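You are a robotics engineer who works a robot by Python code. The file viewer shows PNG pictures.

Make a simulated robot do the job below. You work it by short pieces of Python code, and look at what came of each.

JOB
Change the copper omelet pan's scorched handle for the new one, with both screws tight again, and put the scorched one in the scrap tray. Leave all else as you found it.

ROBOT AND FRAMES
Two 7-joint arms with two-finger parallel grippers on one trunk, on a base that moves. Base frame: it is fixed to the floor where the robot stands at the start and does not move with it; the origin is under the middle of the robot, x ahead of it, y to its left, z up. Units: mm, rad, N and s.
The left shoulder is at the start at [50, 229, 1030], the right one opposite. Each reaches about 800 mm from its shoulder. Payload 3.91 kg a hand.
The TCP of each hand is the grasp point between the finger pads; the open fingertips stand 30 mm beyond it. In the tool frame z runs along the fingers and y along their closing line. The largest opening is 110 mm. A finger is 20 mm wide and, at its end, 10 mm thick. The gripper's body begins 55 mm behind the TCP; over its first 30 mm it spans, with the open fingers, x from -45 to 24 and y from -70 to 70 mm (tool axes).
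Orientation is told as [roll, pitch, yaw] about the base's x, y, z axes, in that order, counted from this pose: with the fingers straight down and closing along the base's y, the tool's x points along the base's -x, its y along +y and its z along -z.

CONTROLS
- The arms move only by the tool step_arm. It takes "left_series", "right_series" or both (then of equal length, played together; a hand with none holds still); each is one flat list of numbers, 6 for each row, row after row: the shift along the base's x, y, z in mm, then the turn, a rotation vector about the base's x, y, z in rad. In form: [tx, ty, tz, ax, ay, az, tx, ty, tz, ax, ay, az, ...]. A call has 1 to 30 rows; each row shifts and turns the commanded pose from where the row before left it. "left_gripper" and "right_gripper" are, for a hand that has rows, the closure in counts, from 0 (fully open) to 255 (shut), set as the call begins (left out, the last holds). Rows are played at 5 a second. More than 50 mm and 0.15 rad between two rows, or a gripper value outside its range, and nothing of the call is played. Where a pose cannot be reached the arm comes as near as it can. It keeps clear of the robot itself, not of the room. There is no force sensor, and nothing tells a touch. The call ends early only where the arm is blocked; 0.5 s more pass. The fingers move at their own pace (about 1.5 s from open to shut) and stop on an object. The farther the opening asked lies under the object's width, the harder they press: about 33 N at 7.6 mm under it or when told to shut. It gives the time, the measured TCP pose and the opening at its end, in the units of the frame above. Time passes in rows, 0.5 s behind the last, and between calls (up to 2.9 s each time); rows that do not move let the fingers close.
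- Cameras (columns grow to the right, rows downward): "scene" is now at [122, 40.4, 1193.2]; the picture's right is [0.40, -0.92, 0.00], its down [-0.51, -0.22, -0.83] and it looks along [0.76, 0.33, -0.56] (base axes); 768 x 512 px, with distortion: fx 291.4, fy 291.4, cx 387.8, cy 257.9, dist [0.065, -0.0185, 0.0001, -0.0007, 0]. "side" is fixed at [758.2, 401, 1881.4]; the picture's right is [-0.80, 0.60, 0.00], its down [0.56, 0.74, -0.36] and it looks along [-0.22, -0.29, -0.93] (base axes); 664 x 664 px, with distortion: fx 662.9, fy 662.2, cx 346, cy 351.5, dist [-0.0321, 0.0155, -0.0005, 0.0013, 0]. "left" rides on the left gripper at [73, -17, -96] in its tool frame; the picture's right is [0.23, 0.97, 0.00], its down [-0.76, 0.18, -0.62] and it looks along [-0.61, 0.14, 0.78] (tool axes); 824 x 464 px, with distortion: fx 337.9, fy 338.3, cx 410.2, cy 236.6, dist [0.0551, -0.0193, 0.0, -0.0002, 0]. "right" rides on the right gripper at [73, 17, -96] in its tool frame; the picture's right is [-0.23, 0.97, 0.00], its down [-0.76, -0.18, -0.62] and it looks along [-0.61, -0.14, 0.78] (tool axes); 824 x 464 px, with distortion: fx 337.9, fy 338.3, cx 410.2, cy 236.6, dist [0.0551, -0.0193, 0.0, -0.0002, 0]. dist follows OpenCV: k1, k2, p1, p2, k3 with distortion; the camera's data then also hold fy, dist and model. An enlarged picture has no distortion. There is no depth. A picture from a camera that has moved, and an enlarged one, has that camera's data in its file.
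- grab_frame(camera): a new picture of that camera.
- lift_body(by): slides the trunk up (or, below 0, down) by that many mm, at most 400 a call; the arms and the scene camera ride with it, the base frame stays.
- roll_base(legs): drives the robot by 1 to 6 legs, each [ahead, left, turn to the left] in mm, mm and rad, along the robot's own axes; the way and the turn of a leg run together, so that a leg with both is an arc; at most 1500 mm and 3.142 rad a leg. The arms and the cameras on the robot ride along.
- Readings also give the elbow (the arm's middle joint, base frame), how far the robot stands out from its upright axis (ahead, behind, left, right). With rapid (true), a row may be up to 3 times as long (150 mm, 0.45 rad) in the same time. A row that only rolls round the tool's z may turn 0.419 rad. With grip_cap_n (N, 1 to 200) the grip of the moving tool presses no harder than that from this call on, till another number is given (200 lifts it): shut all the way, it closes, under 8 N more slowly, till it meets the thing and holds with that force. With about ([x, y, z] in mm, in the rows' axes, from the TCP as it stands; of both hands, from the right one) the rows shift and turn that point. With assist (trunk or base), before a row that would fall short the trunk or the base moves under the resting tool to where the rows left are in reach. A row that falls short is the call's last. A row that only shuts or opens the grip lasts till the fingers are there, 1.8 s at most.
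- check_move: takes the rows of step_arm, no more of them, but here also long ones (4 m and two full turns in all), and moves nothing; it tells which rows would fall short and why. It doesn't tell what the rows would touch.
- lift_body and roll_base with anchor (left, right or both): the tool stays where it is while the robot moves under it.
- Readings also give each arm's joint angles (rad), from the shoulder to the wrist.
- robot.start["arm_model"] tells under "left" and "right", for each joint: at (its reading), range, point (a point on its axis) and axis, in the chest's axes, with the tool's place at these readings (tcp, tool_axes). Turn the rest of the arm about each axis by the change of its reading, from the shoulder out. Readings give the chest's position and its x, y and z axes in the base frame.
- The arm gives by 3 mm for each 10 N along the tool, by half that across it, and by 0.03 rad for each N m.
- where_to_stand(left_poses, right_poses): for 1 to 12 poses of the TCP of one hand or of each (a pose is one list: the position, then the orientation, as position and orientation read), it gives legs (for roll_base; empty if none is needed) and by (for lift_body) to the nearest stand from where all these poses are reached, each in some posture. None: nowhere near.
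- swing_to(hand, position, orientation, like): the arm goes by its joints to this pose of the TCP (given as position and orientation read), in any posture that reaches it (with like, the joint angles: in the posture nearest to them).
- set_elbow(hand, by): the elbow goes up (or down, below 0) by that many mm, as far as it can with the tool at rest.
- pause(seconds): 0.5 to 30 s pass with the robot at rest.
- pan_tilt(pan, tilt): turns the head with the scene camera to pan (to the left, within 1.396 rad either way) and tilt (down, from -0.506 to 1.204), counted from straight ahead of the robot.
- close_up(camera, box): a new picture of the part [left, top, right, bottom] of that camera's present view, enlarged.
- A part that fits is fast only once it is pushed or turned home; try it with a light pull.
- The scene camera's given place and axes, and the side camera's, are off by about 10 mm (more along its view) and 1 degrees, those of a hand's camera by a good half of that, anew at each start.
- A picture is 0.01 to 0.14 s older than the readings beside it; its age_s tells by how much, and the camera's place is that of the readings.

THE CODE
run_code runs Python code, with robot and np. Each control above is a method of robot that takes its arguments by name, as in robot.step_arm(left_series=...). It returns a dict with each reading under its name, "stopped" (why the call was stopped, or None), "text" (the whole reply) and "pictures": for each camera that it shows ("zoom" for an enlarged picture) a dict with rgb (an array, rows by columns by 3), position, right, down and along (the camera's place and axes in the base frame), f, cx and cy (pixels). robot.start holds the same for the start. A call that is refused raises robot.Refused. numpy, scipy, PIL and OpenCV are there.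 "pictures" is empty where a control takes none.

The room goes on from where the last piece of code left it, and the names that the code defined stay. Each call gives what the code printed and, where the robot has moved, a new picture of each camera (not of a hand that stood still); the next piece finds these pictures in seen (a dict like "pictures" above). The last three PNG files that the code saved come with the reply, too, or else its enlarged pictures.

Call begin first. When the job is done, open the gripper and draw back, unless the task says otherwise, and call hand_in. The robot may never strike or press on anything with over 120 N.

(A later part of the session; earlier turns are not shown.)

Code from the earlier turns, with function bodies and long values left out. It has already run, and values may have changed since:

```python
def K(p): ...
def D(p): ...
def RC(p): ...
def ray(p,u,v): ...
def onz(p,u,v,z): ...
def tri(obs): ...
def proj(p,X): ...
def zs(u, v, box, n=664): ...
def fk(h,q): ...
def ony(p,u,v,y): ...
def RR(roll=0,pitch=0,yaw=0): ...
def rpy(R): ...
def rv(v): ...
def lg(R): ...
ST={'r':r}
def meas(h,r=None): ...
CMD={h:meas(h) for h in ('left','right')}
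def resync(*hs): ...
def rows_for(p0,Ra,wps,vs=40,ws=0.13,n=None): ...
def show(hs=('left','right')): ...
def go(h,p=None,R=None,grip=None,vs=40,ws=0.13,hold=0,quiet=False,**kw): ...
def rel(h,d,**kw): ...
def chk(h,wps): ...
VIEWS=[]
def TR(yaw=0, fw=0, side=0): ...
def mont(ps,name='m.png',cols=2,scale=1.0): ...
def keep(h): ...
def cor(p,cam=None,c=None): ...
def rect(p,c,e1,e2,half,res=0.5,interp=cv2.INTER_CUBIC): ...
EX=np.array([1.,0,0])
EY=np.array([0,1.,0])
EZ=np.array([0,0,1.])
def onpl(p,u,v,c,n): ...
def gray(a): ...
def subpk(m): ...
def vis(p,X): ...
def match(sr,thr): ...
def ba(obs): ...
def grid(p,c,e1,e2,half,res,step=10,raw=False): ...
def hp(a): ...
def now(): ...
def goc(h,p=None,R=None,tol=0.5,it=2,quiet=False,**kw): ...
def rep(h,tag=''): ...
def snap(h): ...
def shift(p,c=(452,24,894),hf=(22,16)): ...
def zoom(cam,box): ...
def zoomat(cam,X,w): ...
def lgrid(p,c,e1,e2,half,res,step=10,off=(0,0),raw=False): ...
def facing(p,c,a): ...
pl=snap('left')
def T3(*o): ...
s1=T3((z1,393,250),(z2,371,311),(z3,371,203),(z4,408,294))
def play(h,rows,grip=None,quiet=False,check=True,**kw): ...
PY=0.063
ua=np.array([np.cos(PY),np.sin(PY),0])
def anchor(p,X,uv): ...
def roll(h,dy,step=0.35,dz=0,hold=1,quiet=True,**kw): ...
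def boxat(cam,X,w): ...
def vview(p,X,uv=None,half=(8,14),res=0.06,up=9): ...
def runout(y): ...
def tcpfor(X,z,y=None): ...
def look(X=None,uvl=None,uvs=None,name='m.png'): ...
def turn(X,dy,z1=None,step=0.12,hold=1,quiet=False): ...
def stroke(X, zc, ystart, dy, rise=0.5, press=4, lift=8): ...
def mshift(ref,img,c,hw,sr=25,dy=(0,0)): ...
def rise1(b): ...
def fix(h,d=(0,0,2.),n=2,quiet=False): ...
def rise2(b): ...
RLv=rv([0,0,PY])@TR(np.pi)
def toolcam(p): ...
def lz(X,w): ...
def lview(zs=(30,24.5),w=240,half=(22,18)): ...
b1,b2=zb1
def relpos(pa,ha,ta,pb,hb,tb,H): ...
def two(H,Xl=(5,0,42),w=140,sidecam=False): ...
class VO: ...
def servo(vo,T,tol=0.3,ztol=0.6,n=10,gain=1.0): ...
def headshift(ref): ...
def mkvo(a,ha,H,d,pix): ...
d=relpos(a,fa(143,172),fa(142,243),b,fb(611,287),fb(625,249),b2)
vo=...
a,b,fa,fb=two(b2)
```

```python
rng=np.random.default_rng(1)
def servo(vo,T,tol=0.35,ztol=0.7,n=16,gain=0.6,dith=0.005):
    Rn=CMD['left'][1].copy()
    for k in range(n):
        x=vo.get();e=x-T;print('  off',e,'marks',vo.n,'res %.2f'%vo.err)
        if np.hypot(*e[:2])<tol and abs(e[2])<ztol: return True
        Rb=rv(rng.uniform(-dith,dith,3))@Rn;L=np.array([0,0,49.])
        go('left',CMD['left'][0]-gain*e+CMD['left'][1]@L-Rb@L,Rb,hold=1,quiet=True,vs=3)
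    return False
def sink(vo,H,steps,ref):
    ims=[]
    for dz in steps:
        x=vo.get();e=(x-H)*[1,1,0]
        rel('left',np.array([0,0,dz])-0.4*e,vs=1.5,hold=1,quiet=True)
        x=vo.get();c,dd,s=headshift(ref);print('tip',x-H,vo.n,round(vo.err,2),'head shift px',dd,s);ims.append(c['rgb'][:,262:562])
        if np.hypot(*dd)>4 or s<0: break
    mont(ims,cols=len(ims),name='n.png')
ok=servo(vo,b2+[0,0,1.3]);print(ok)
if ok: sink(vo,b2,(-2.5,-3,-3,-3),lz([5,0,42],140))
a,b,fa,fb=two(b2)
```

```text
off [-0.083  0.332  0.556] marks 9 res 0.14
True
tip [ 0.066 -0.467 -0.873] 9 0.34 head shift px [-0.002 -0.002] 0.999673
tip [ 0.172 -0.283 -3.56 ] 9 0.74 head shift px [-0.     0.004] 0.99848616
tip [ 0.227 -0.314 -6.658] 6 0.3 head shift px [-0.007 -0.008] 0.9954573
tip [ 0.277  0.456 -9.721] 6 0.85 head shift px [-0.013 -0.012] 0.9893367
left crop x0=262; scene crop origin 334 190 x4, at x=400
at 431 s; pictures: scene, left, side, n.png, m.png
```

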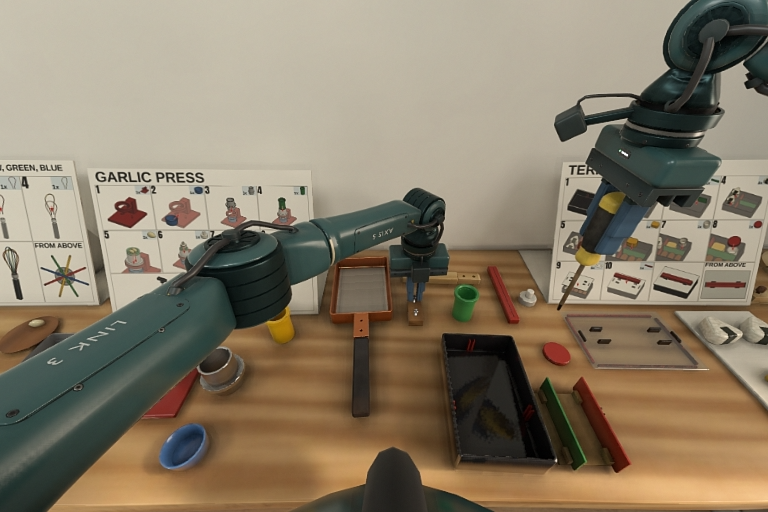

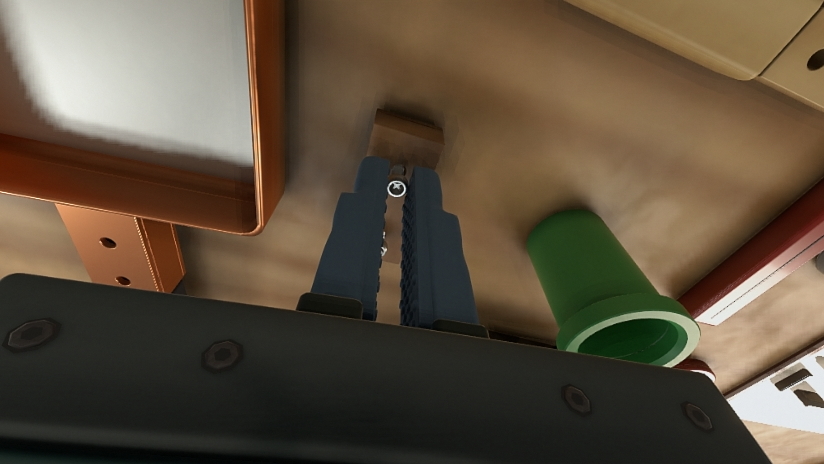

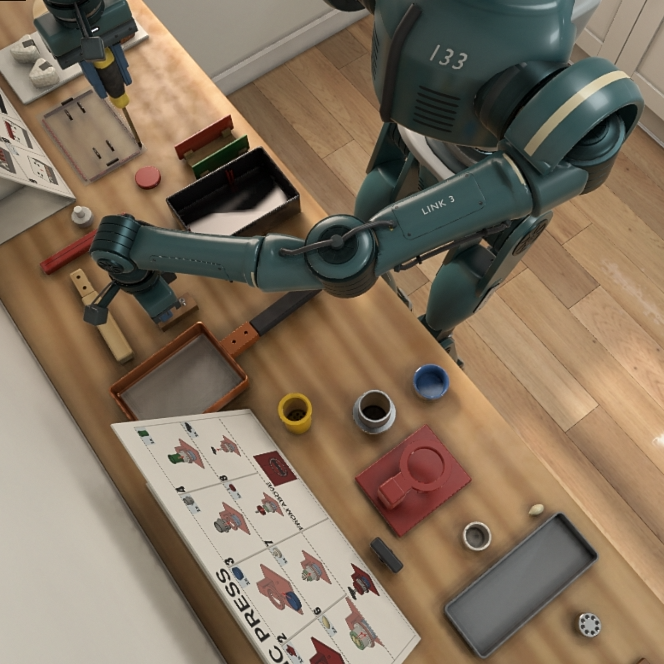

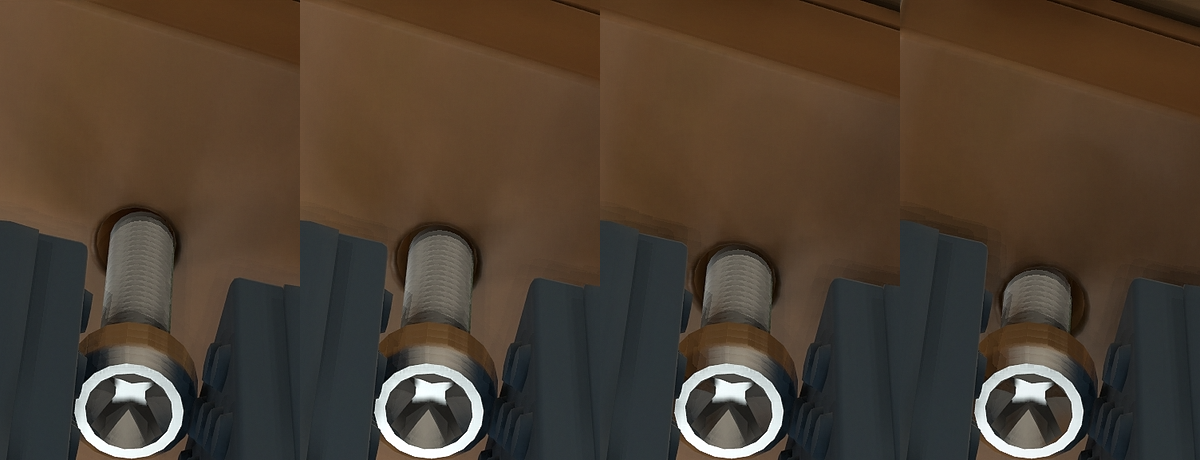

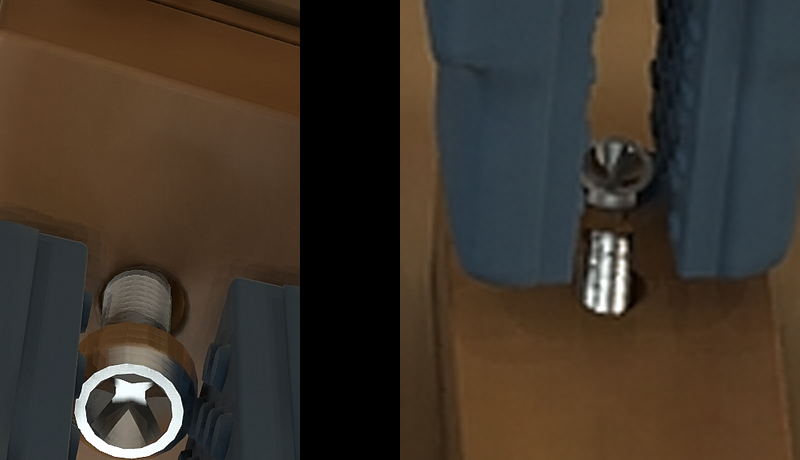

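```python
rel('left',[0,-0.3,-2],vs=1.5,hold=1,quiet=True)
go('left',grip=205,hold=5,quiet=True)
rel('left',[0,0,55],vs=8,quiet=True)
go('left',[680,-40,1000],RLv,vs=25,quiet=True)
def camto(X,R): return np.array(X,float)-R@toolcam(snap('left'))['position']
RLg=rv([0,0,PY])@TR(np.pi,0.78)
go('left',camto([s1[0]+6,s1[1],1085],RLg),RLg,hold=3,grip=80)
REFH=zoomat('left',[655,-14,913],200);vb=keep('left')
```

```text
left t 438.9 pos [672.  -26.3 973.5] rpy [-0.001  0.773 -3.075] open 75.8 err [-0.307 -1.813 -0.102] [0.    0.007 0.004] q [ 1.4    0.387 -1.805  1.916 -2.606  1.464  1.78 ] elb [521.6, 256.6, 1180.4]
at 439 s; pictures: scene, left, side, 713_zoom.png
```

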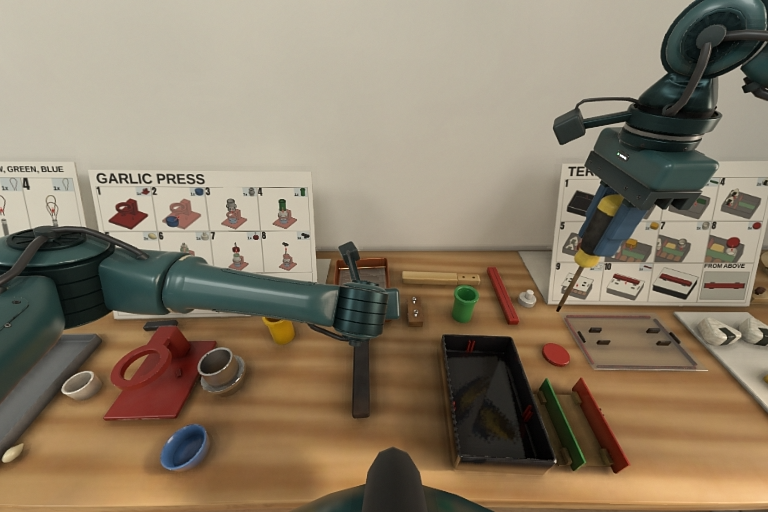

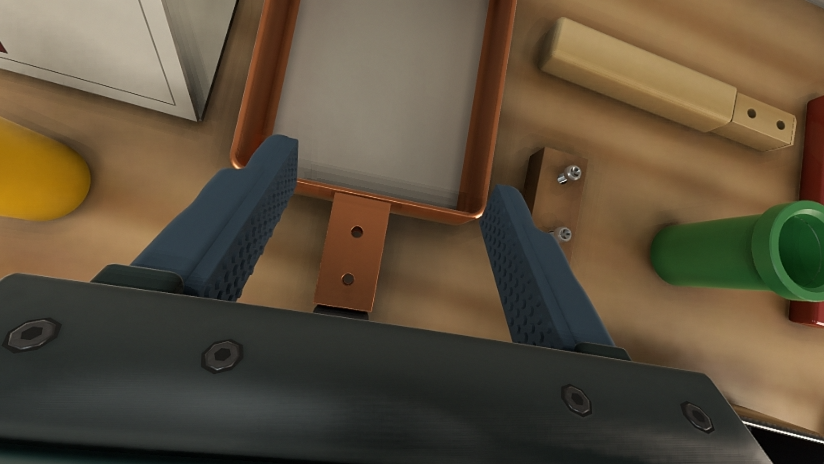

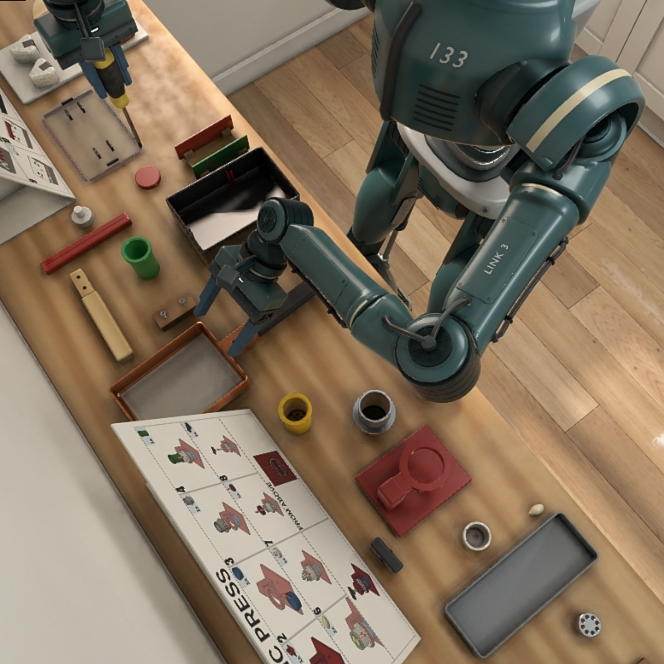

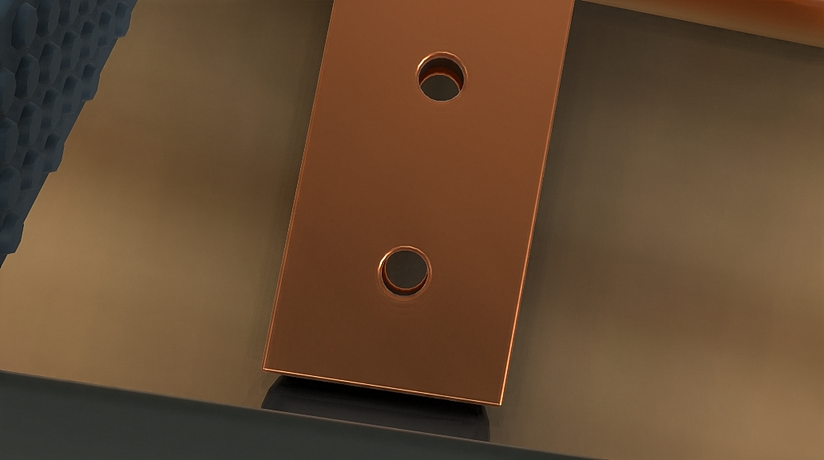

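```python
RL6=rv([0,0,PY])@TR(np.pi,0.6)
pG=np.array([s1[0],s1[1],0])-ua*56+EZ*920.5+np.array([0.5,1.3,0])
chk('left',[(pG+EZ*50,RL6),(pG,RL6),(pG-ua*65,RL6),(pG-ua*65+EZ*120,RL6)])
go('left',pG+EZ*45,RL6,grip=140,quiet=True)
go('left',pG,RL6,vs=8,hold=2)
p0=snap('left');sd0=zoomat('side',[662,-14,913],160)
go('left',grip=255,hold=8,grip_cap_n=200)
rel('left',-ua*8,vs=2,hold=2)
p1=snap('left');sd1=zoomat('side',[662,-14,913],160)
mont([p0,p1,sd0['rgb'][100:564],sd1['rgb'][100:564]])
```

```text
every row is in reach
left t 441.8 pos [593.6 -17.8 920.4] rpy [-0.007  0.6   -3.08 ] open 49.4 err [-0.523 -1.241 -0.1  ] [0.006 0.    0.003] q [ 1.299  0.417 -1.845  2.058 -2.564  1.522  1.862] elb [513.4, 268.5, 1145.7]
left t 444.2 pos [593.7 -17.9 920.4] rpy [-0.005  0.6   -3.082] open 27.0 err [-0.423 -1.341 -0.1  ] [ 0.004  0.    -0.001] q [ 1.299  0.417 -1.845  2.058 -2.564  1.52   1.861] elb [513.4, 268.5, 1145.7]
left t 445.5 pos [584.3 -18.8 919.5] rpy [-0.005  0.601 -3.081] open 27.0 err [-1.839 -1.737 -1.   ] [ 0.004 -0.001  0.   ] q [ 1.29   0.414 -1.848  2.08  -2.573  1.543  1.878] elb [509.8, 266.5, 1149.6]
at 446 s; pictures: scene, left, side, m.png
```

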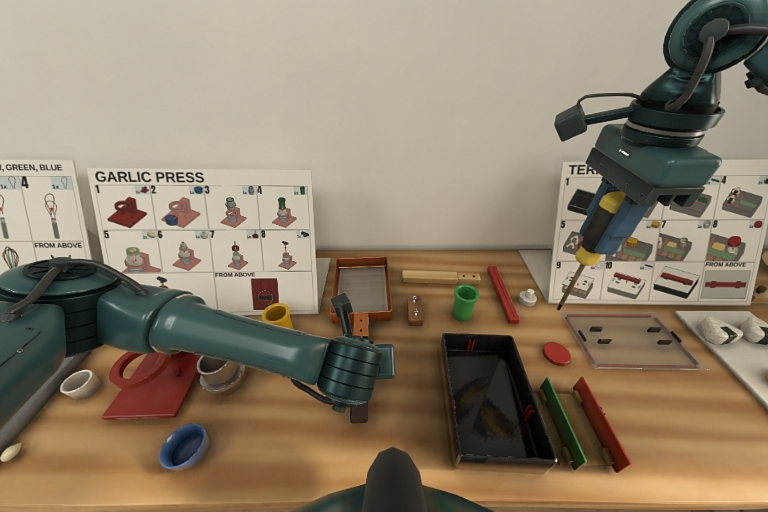

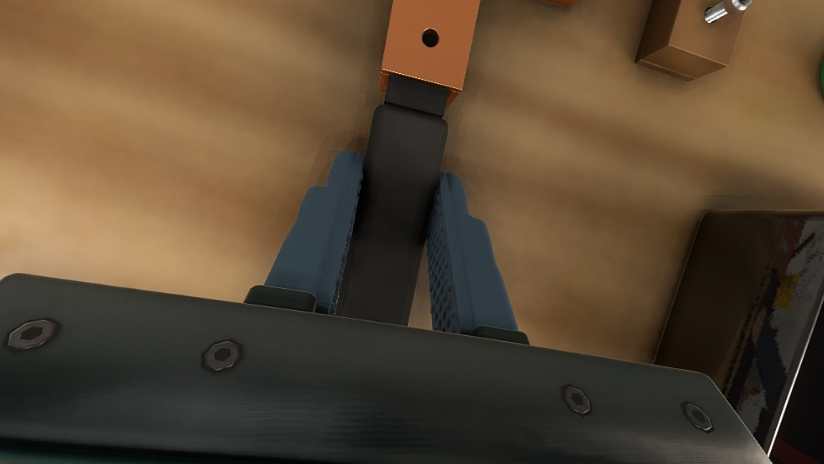

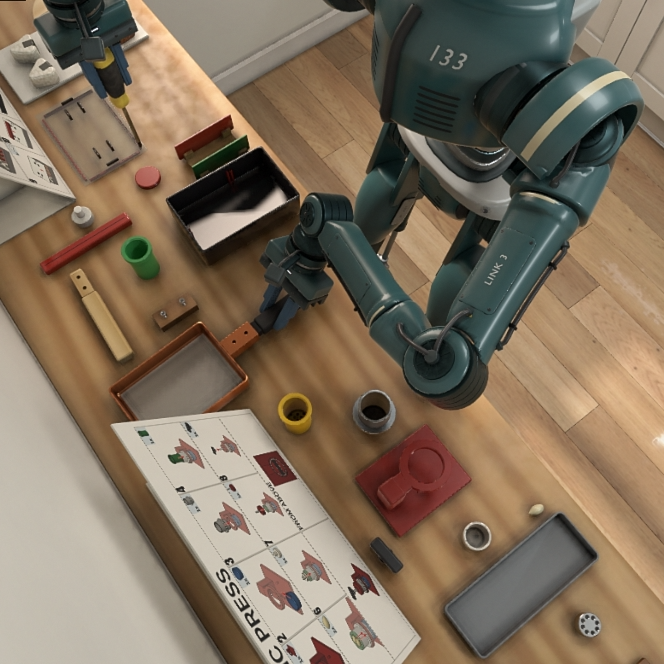

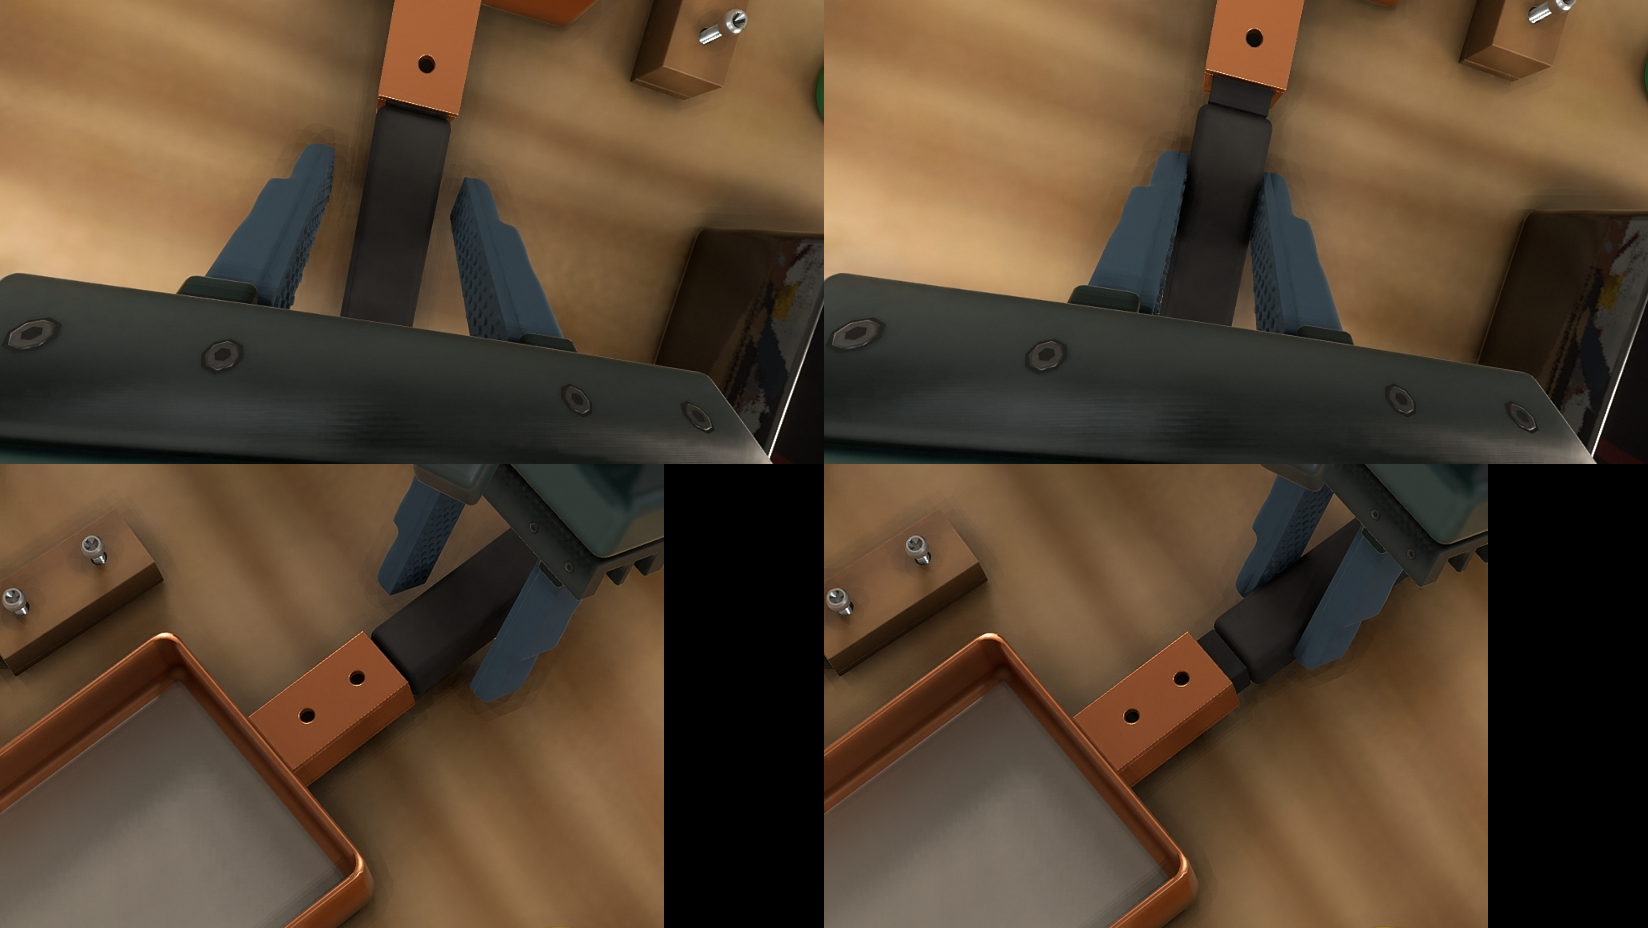

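```python
rel('left',-ua*22+EZ*0.7,vs=3,hold=1)
sd0=zoomat('side',[642,-14,913],160)
rel('left',-ua*35,vs=3,hold=2)
sd1=zoomat('side',[642,-14,913],160);sc1=zoomat('scene',[637,-15,902],128)
mont([sd0['rgb'][100:564],sd1['rgb'][100:564],sc1])
```

```text
left t 447.8 pos [562.8 -20.5 920.4] rpy [-0.007  0.595 -3.082] open 27.0 err [-1.382 -2.052 -0.8  ] [0.005 0.005 0.001] q [ 1.278  0.401 -1.866  2.133 -2.587  1.59   1.929] elb [510.6, 261.9, 1142.5]
left t 451.5 pos [528.4 -22.9 920.6] rpy [-0.005  0.601 -3.082] open 26.9 err [-0.852 -2.249 -0.6  ] [ 0.004 -0.001 -0.001] q [ 1.237  0.37  -1.885  2.213 -2.627  1.689  2.002] elb [508.5, 253.2, 1126.4]
at 451 s; pictures: scene, left, side, m.png
```

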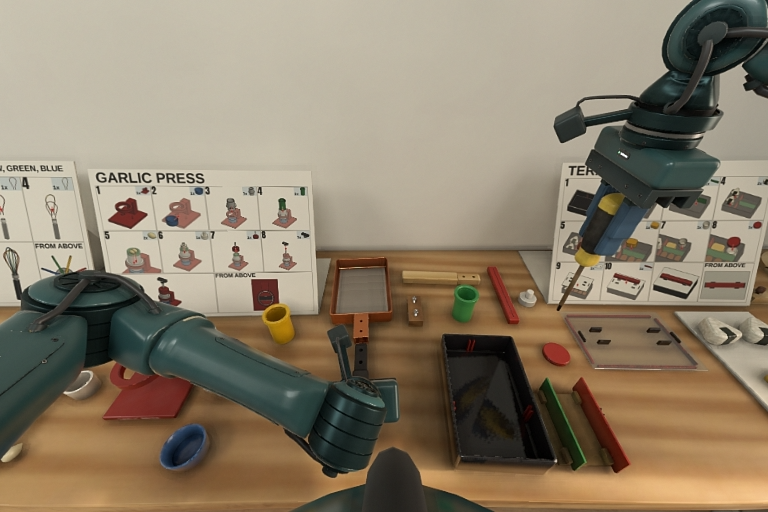

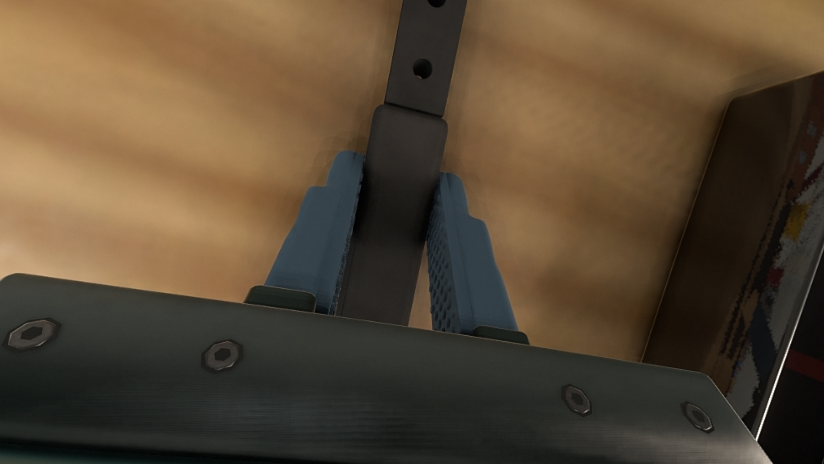

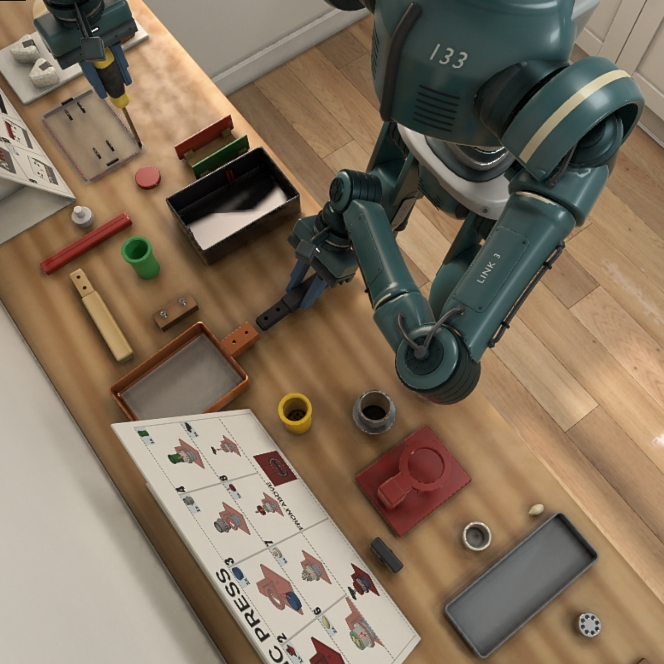

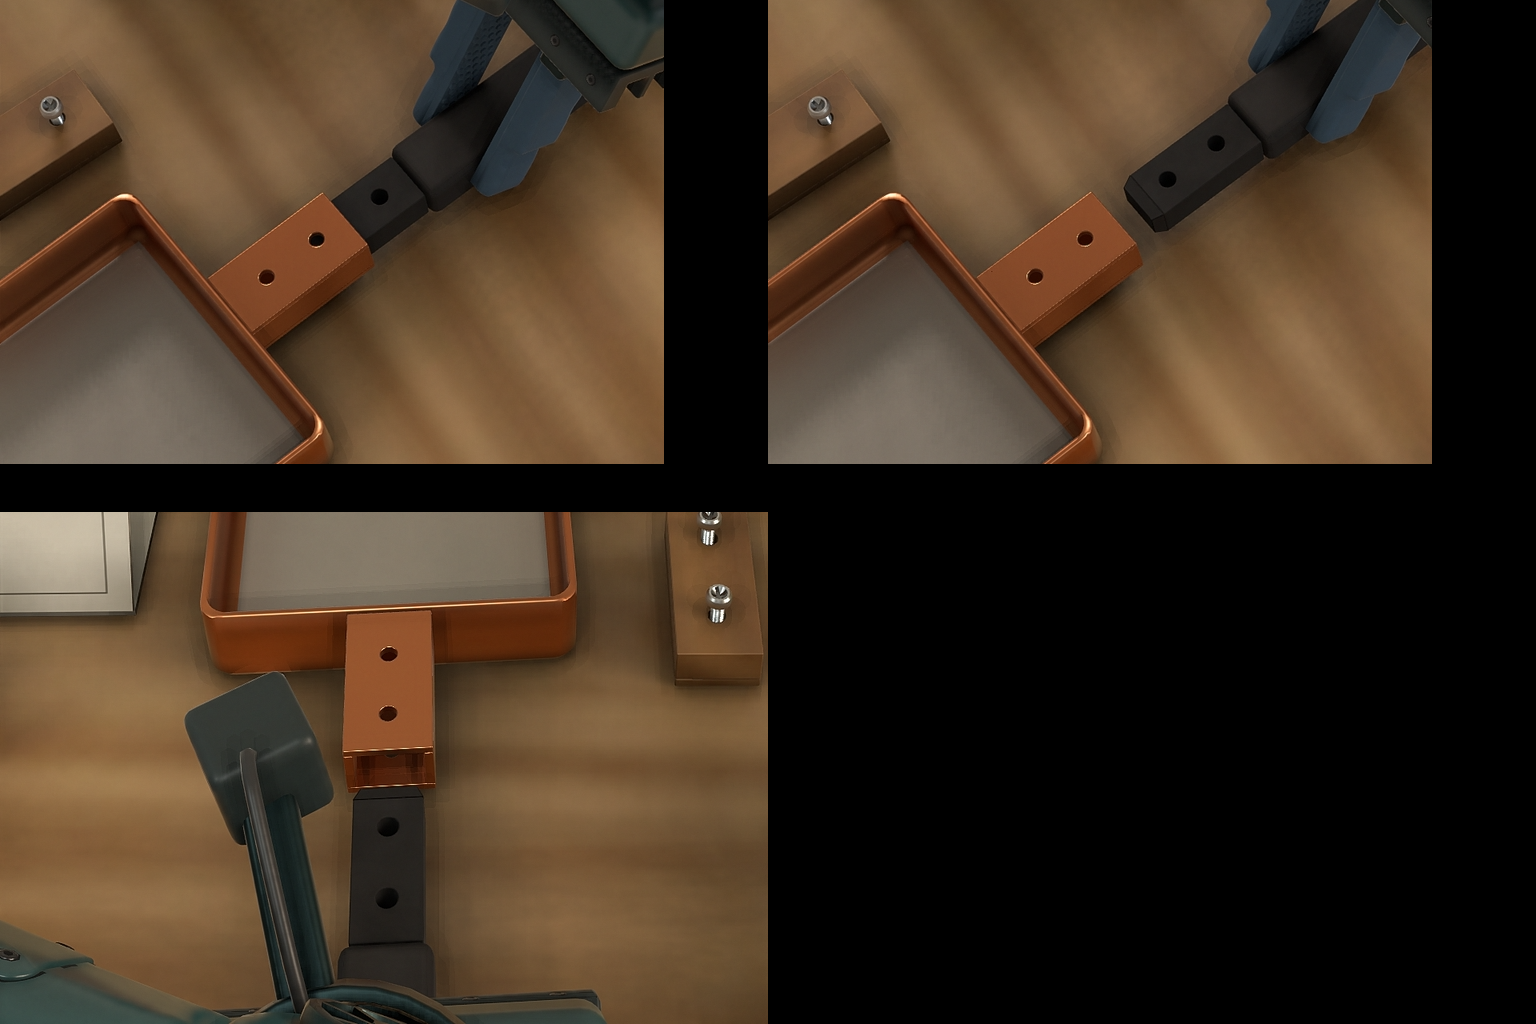

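```python
OUT=dict(cmd=CMD['left'],meas=meas('left'),sd=sd1,sc=sc1,left=snap('left'))
rel('left',[0,0,60],vs=15,quiet=True)
go('left',[560,30,1080],quiet=True)
sdt=zoomat('side',[545,525,890],220)
r=robot.pan_tilt(pan=-1.1,tilt=0.6);pa=snap('scene')
r=robot.pan_tilt(pan=1.15,tilt=0.55);ST['r']=r;pb=snap('scene')
q=cor(sdt);print([onz(q,u,v,900) for u,v in [(0,0)]])
mont([pa,pb],cols=2,name='n.png')
mont([grid(sdt,[545,525,898],-EY,-EX,(80,130),0.4),grid(VIEWS[10],[545,525,898],-EY,-EX,(80,130),0.4),grid(VIEWS[0],[545,525,898],-EY,-EX,(80,130),0.4)],cols=3)
```

```text
[array([551.015, 278.828, 900.   ])]
at 458 s; pictures: scene, left, side, n.png, m.png
```

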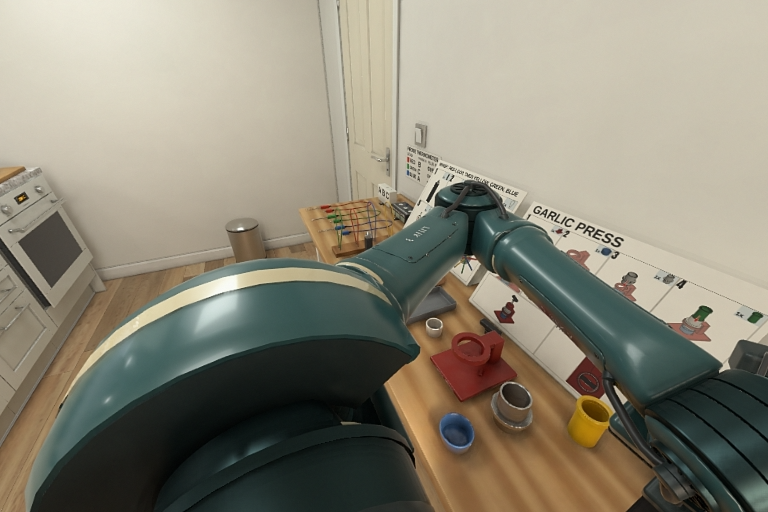

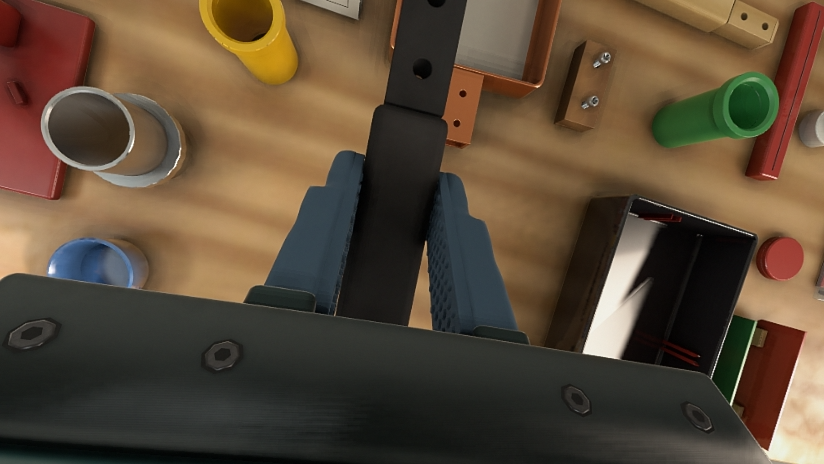

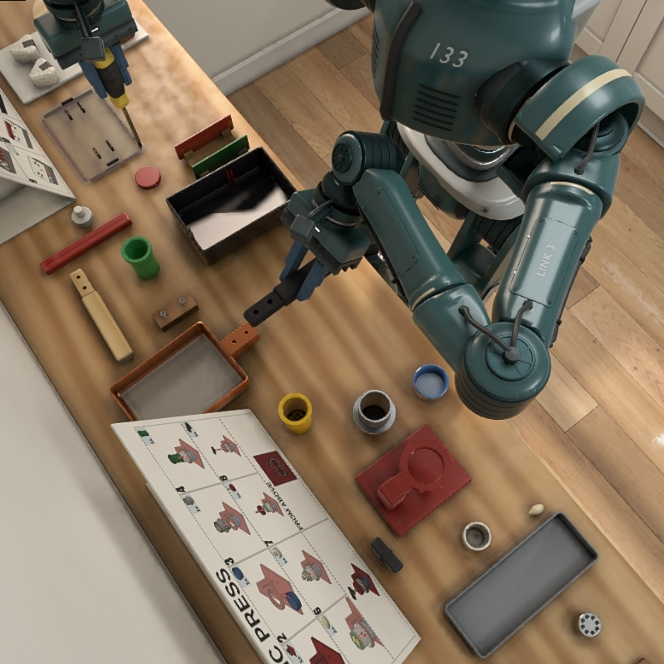

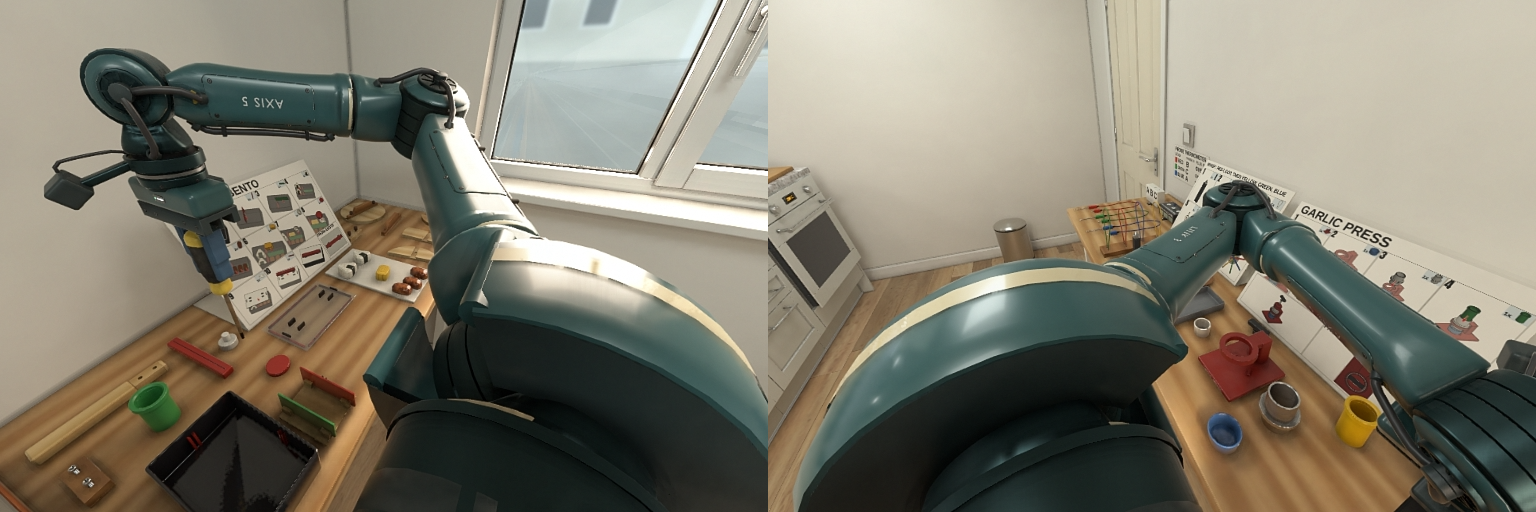

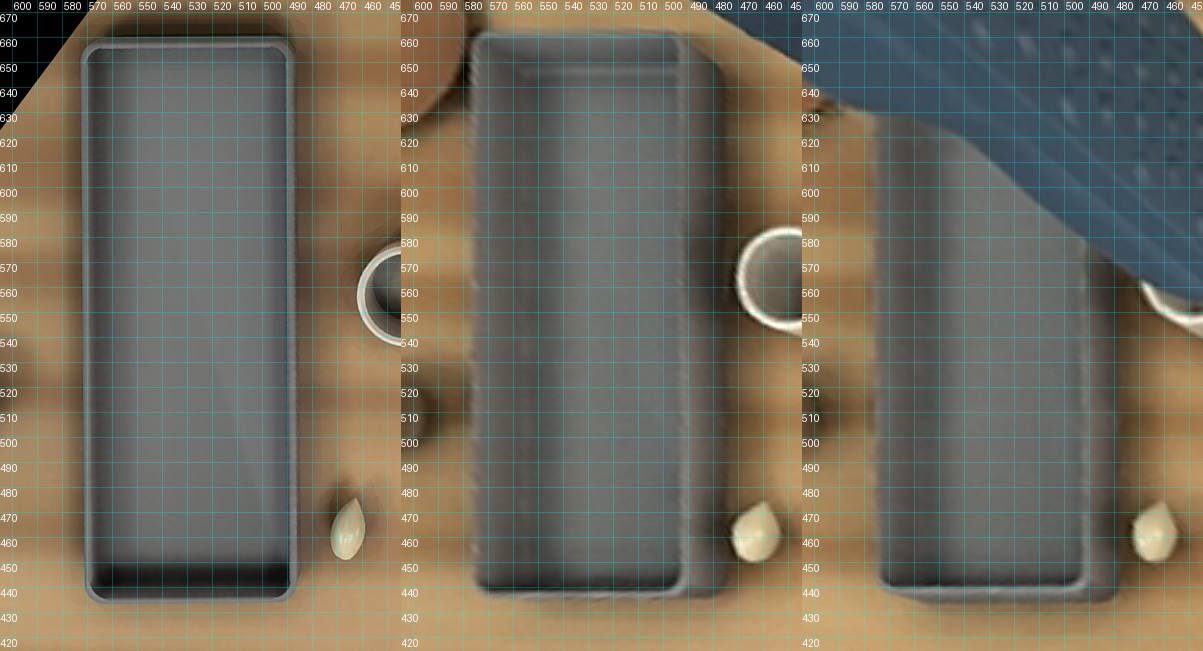

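```python
r=robot.pan_tilt(pan=0.9,tilt=0.7);ST['r']=r
RT=rv([0,0,0.007])@TR(np.pi,0.6)
chk('left',[([547,530,1070],RT),([547,530,916],RT)])
go('left',[547,530,1070],RT,vs=30,quiet=True)
go('left',[547,530,960],RT,vs=15,hold=3)
sdt=zoomat('side',[545,525,900],220);pl=snap('left')
mont([grid(sdt,[545,525,904],-EY,-EX,(80,130),0.4),grid(sdt,[545,525,952],-EY,-EX,(80,130),0.4),grid(pl,[545,525,904],-EY,-EX,(80,130),0.4)],cols=3)
```

```text
left hand would fall short: row 1 (row 1: joint 4 at its end (1 is at the shoulder); short by 421.0 mm and 0.052 rad; another posture of the arm reaches the last pose; with assist the robot looks for a place from which the rows are in reach)
Traceback (most recent call last):
  File "code67", line 5, in <module>
    go('left',[547,530,1070],RT,vs=30,quiet=True)
    ~~^^^^^^^^^^^^^^^^^^^^^^^^^^^^^^^^^^^^^^^^^^^
  File "code8", line 43, in go
    return play(h,rows,grip,quiet,**kw)
  File "code28", line 8, in play
    if 'every row is in reach' not in t: raise RuntimeError(t)
                                         ^^^^^^^^^^^^^^^^^^^^^
RuntimeError: left hand would fall short: row 3, 4, 5, 6 (row 3: joint 4 at its end (1 is at the shoulder); short by 11.0 mm and 0.0 rad; another posture of the arm reaches the last pose; with assist the robot looks for a place from which the rows are in reach)
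at 459 s; pictures: scene, side
```

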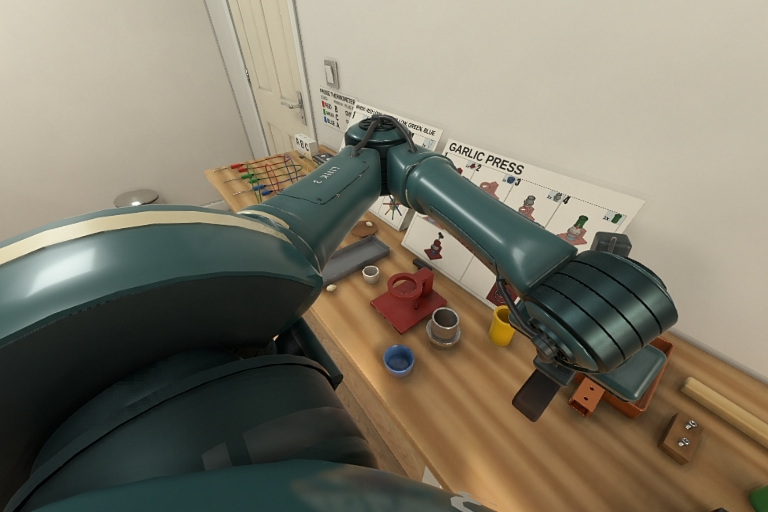

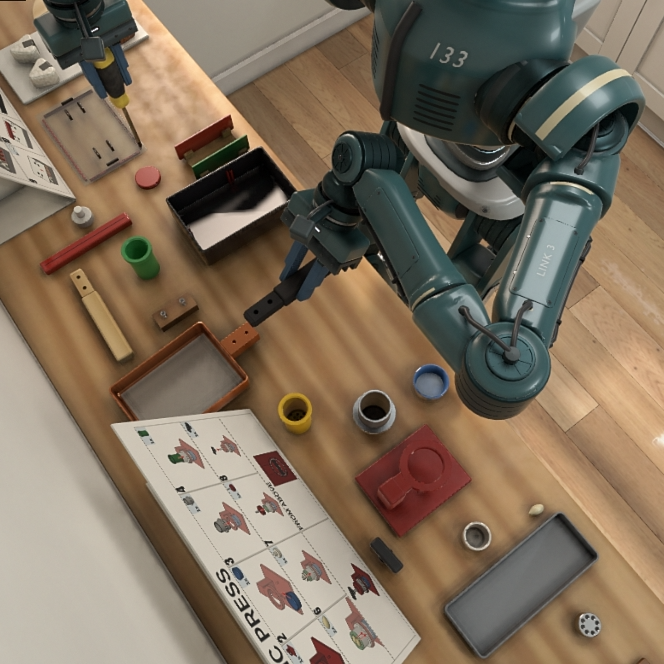

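```python
W=[([610,60,1090],TR(np.pi,0.25)),([615,300,1090],TR(np.pi,0.25)),([570,500,1070],TR(np.pi,0.4)),([547,530,1030],RT)]
chk('left',W+[([547,530,916],RT)])
for p,R in W: go('left',p,R,vs=30,quiet=True)
go('left',[547,530,960],RT,vs=15,hold=3)
sdt=zoomat('side',[545,525,900],220);pl=snap('left')
mont([grid(sdt,[545,525,904],-EY,-EX,(80,130),0.4),grid(sdt,[545,525,952],-EY,-EX,(80,130),0.4),grid(pl,[545,525,904],-EY,-EX,(80,130),0.4)],cols=3)
```

```text
every row is in reach
left t 467.0 pos [546.6 529.5 958.4] rpy [-0.003  0.597 -3.133] open 26.9 err [-0.4 -0.5 -1.6] [0.002 0.003 0.003] q [ 1.325  1.834 -1.745  1.676 -1.388  0.569 -0.267] elb [173.9, 461.2, 1239.6]
at 467 s; pictures: scene, left, side, m.png
```

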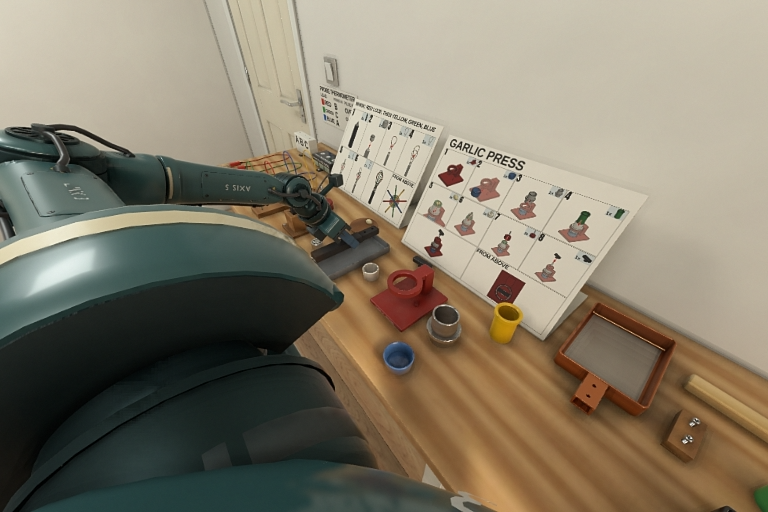

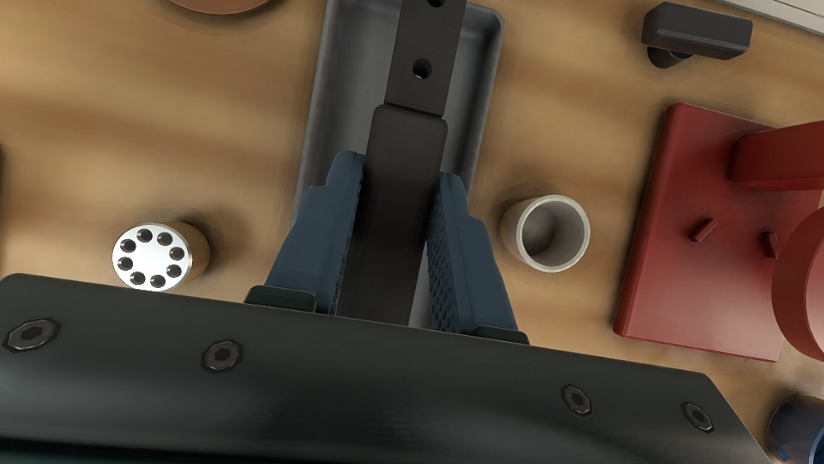

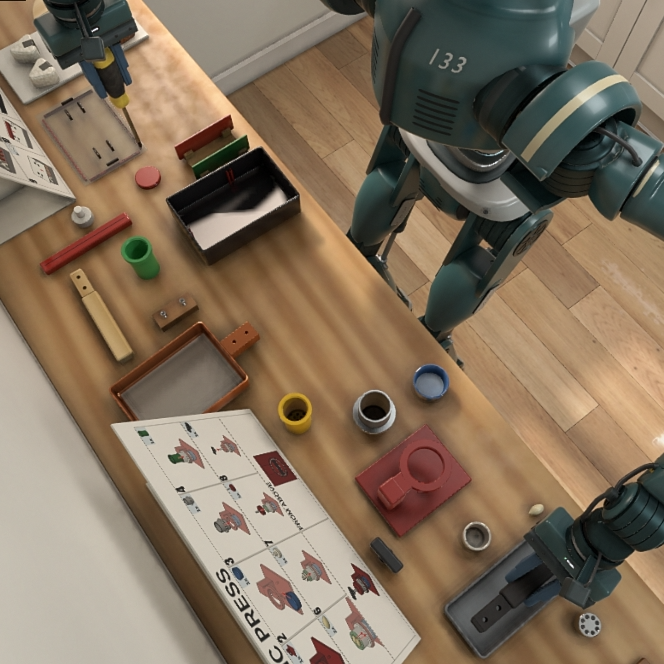

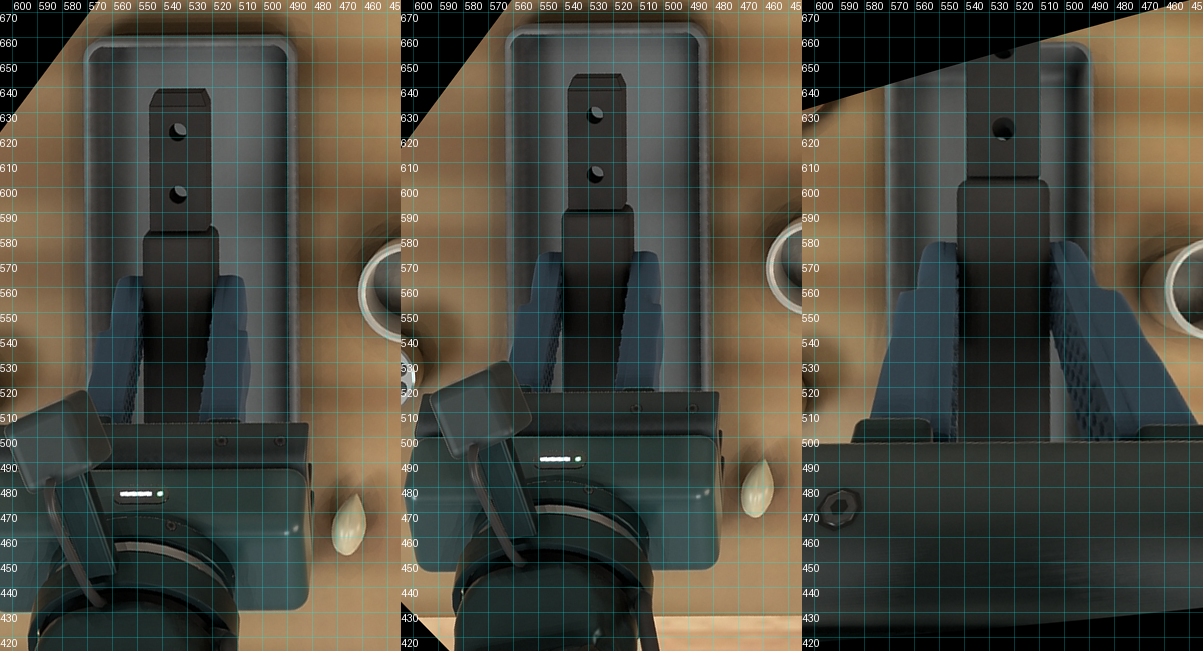

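```python
go('left',[543.5,529.5,917.5],RT,vs=6,hold=2)
go('left',grip=172,hold=5)
pa=snap('left')
rel('left',[0,0,70],vs=8,quiet=True)
go('left',[547,500,1060],RT,vs=20,hold=2)
sdt=zoomat('side',[545,525,900],220)
```

```text
left t 469.1 pos [544.9 528.  917. ] rpy [-0.003  0.597 -3.133] open 26.9 err [ 1.4 -1.5 -0.5] [0.002 0.003 0.003] q [ 1.29   1.784 -1.84   1.635 -1.342  0.44  -0.309] elb [188.8, 465.8, 1228.6]
left t 470.7 pos [544.9 528.  916.9] rpy [-0.003  0.597 -3.133] open 36.0 err [ 1.4 -1.5 -0.6] [0.002 0.003 0.003] q [ 1.29   1.784 -1.84   1.634 -1.342  0.44  -0.309] elb [188.9, 467.2, 1231.0]
left t 474.3 pos [ 546.8  497.8 1058. ] rpy [-0.003  0.597 -3.133] open 36.0 err [-0.2 -2.2 -2. ] [0.002 0.003 0.003] q [ 1.342  1.937 -1.466  1.864 -1.482  0.846 -0.08 ] elb [142.4, 456.0, 1251.9]
at 474 s; pictures: scene, left, side, 781_zoom.png
```

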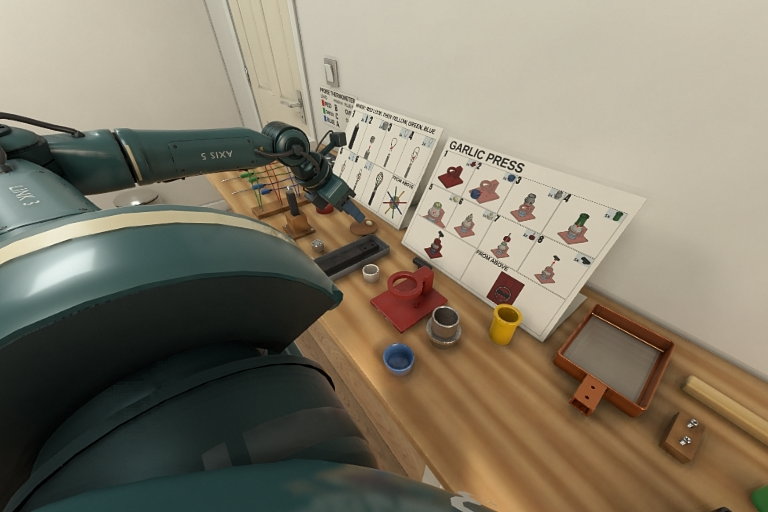

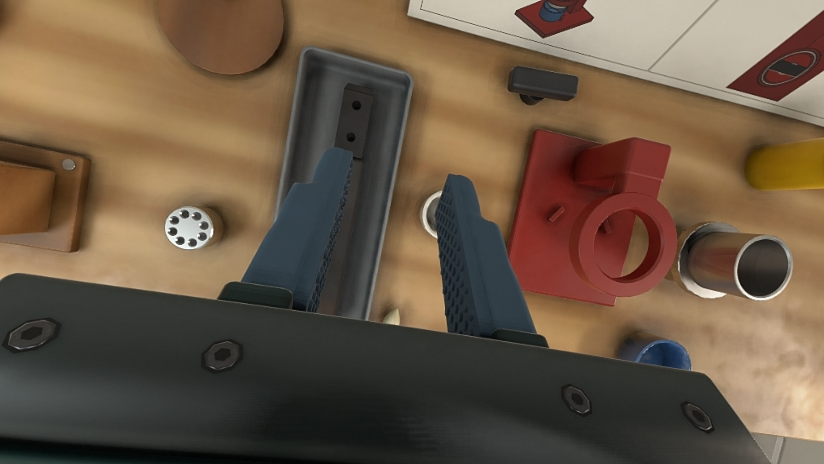

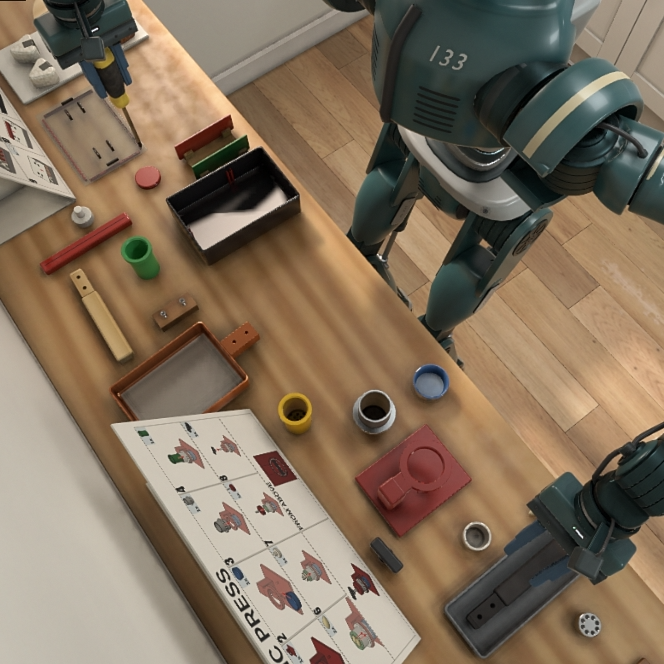

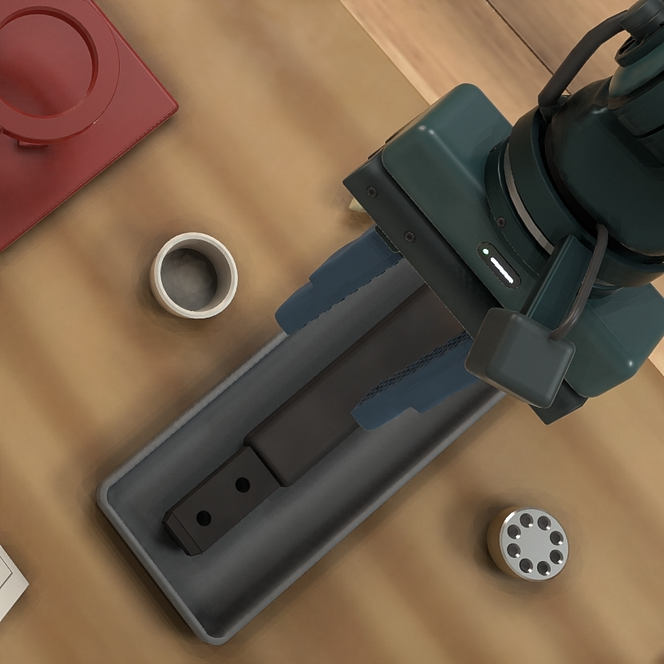

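```python
r=robot.pan_tilt(pan=0,tilt=0.7);ST['r']=r
for p,R in [([615,300,1090],TR(np.pi,0.25)),([610,60,1090],TR(np.pi,0.25)),([600,-20,1100],TR(np.pi/2+0.3,0.1,-0.3))]: go('left',p,R,vs=40,quiet=True)
zs_=zoomat('side',[820,-200,900],170);zc_=zoomat('scene',[820,-200,900],128)
mont([grid(p,[825,-200,z],-EY,-EX,(110,30),0.2) for p,z in ((zs_,898.4),(zc_,898.4),(vb,898.4),(VIEWS[15],898.4))],cols=1)
```

```text
at 482 s; pictures: scene, left, side, m.png
```

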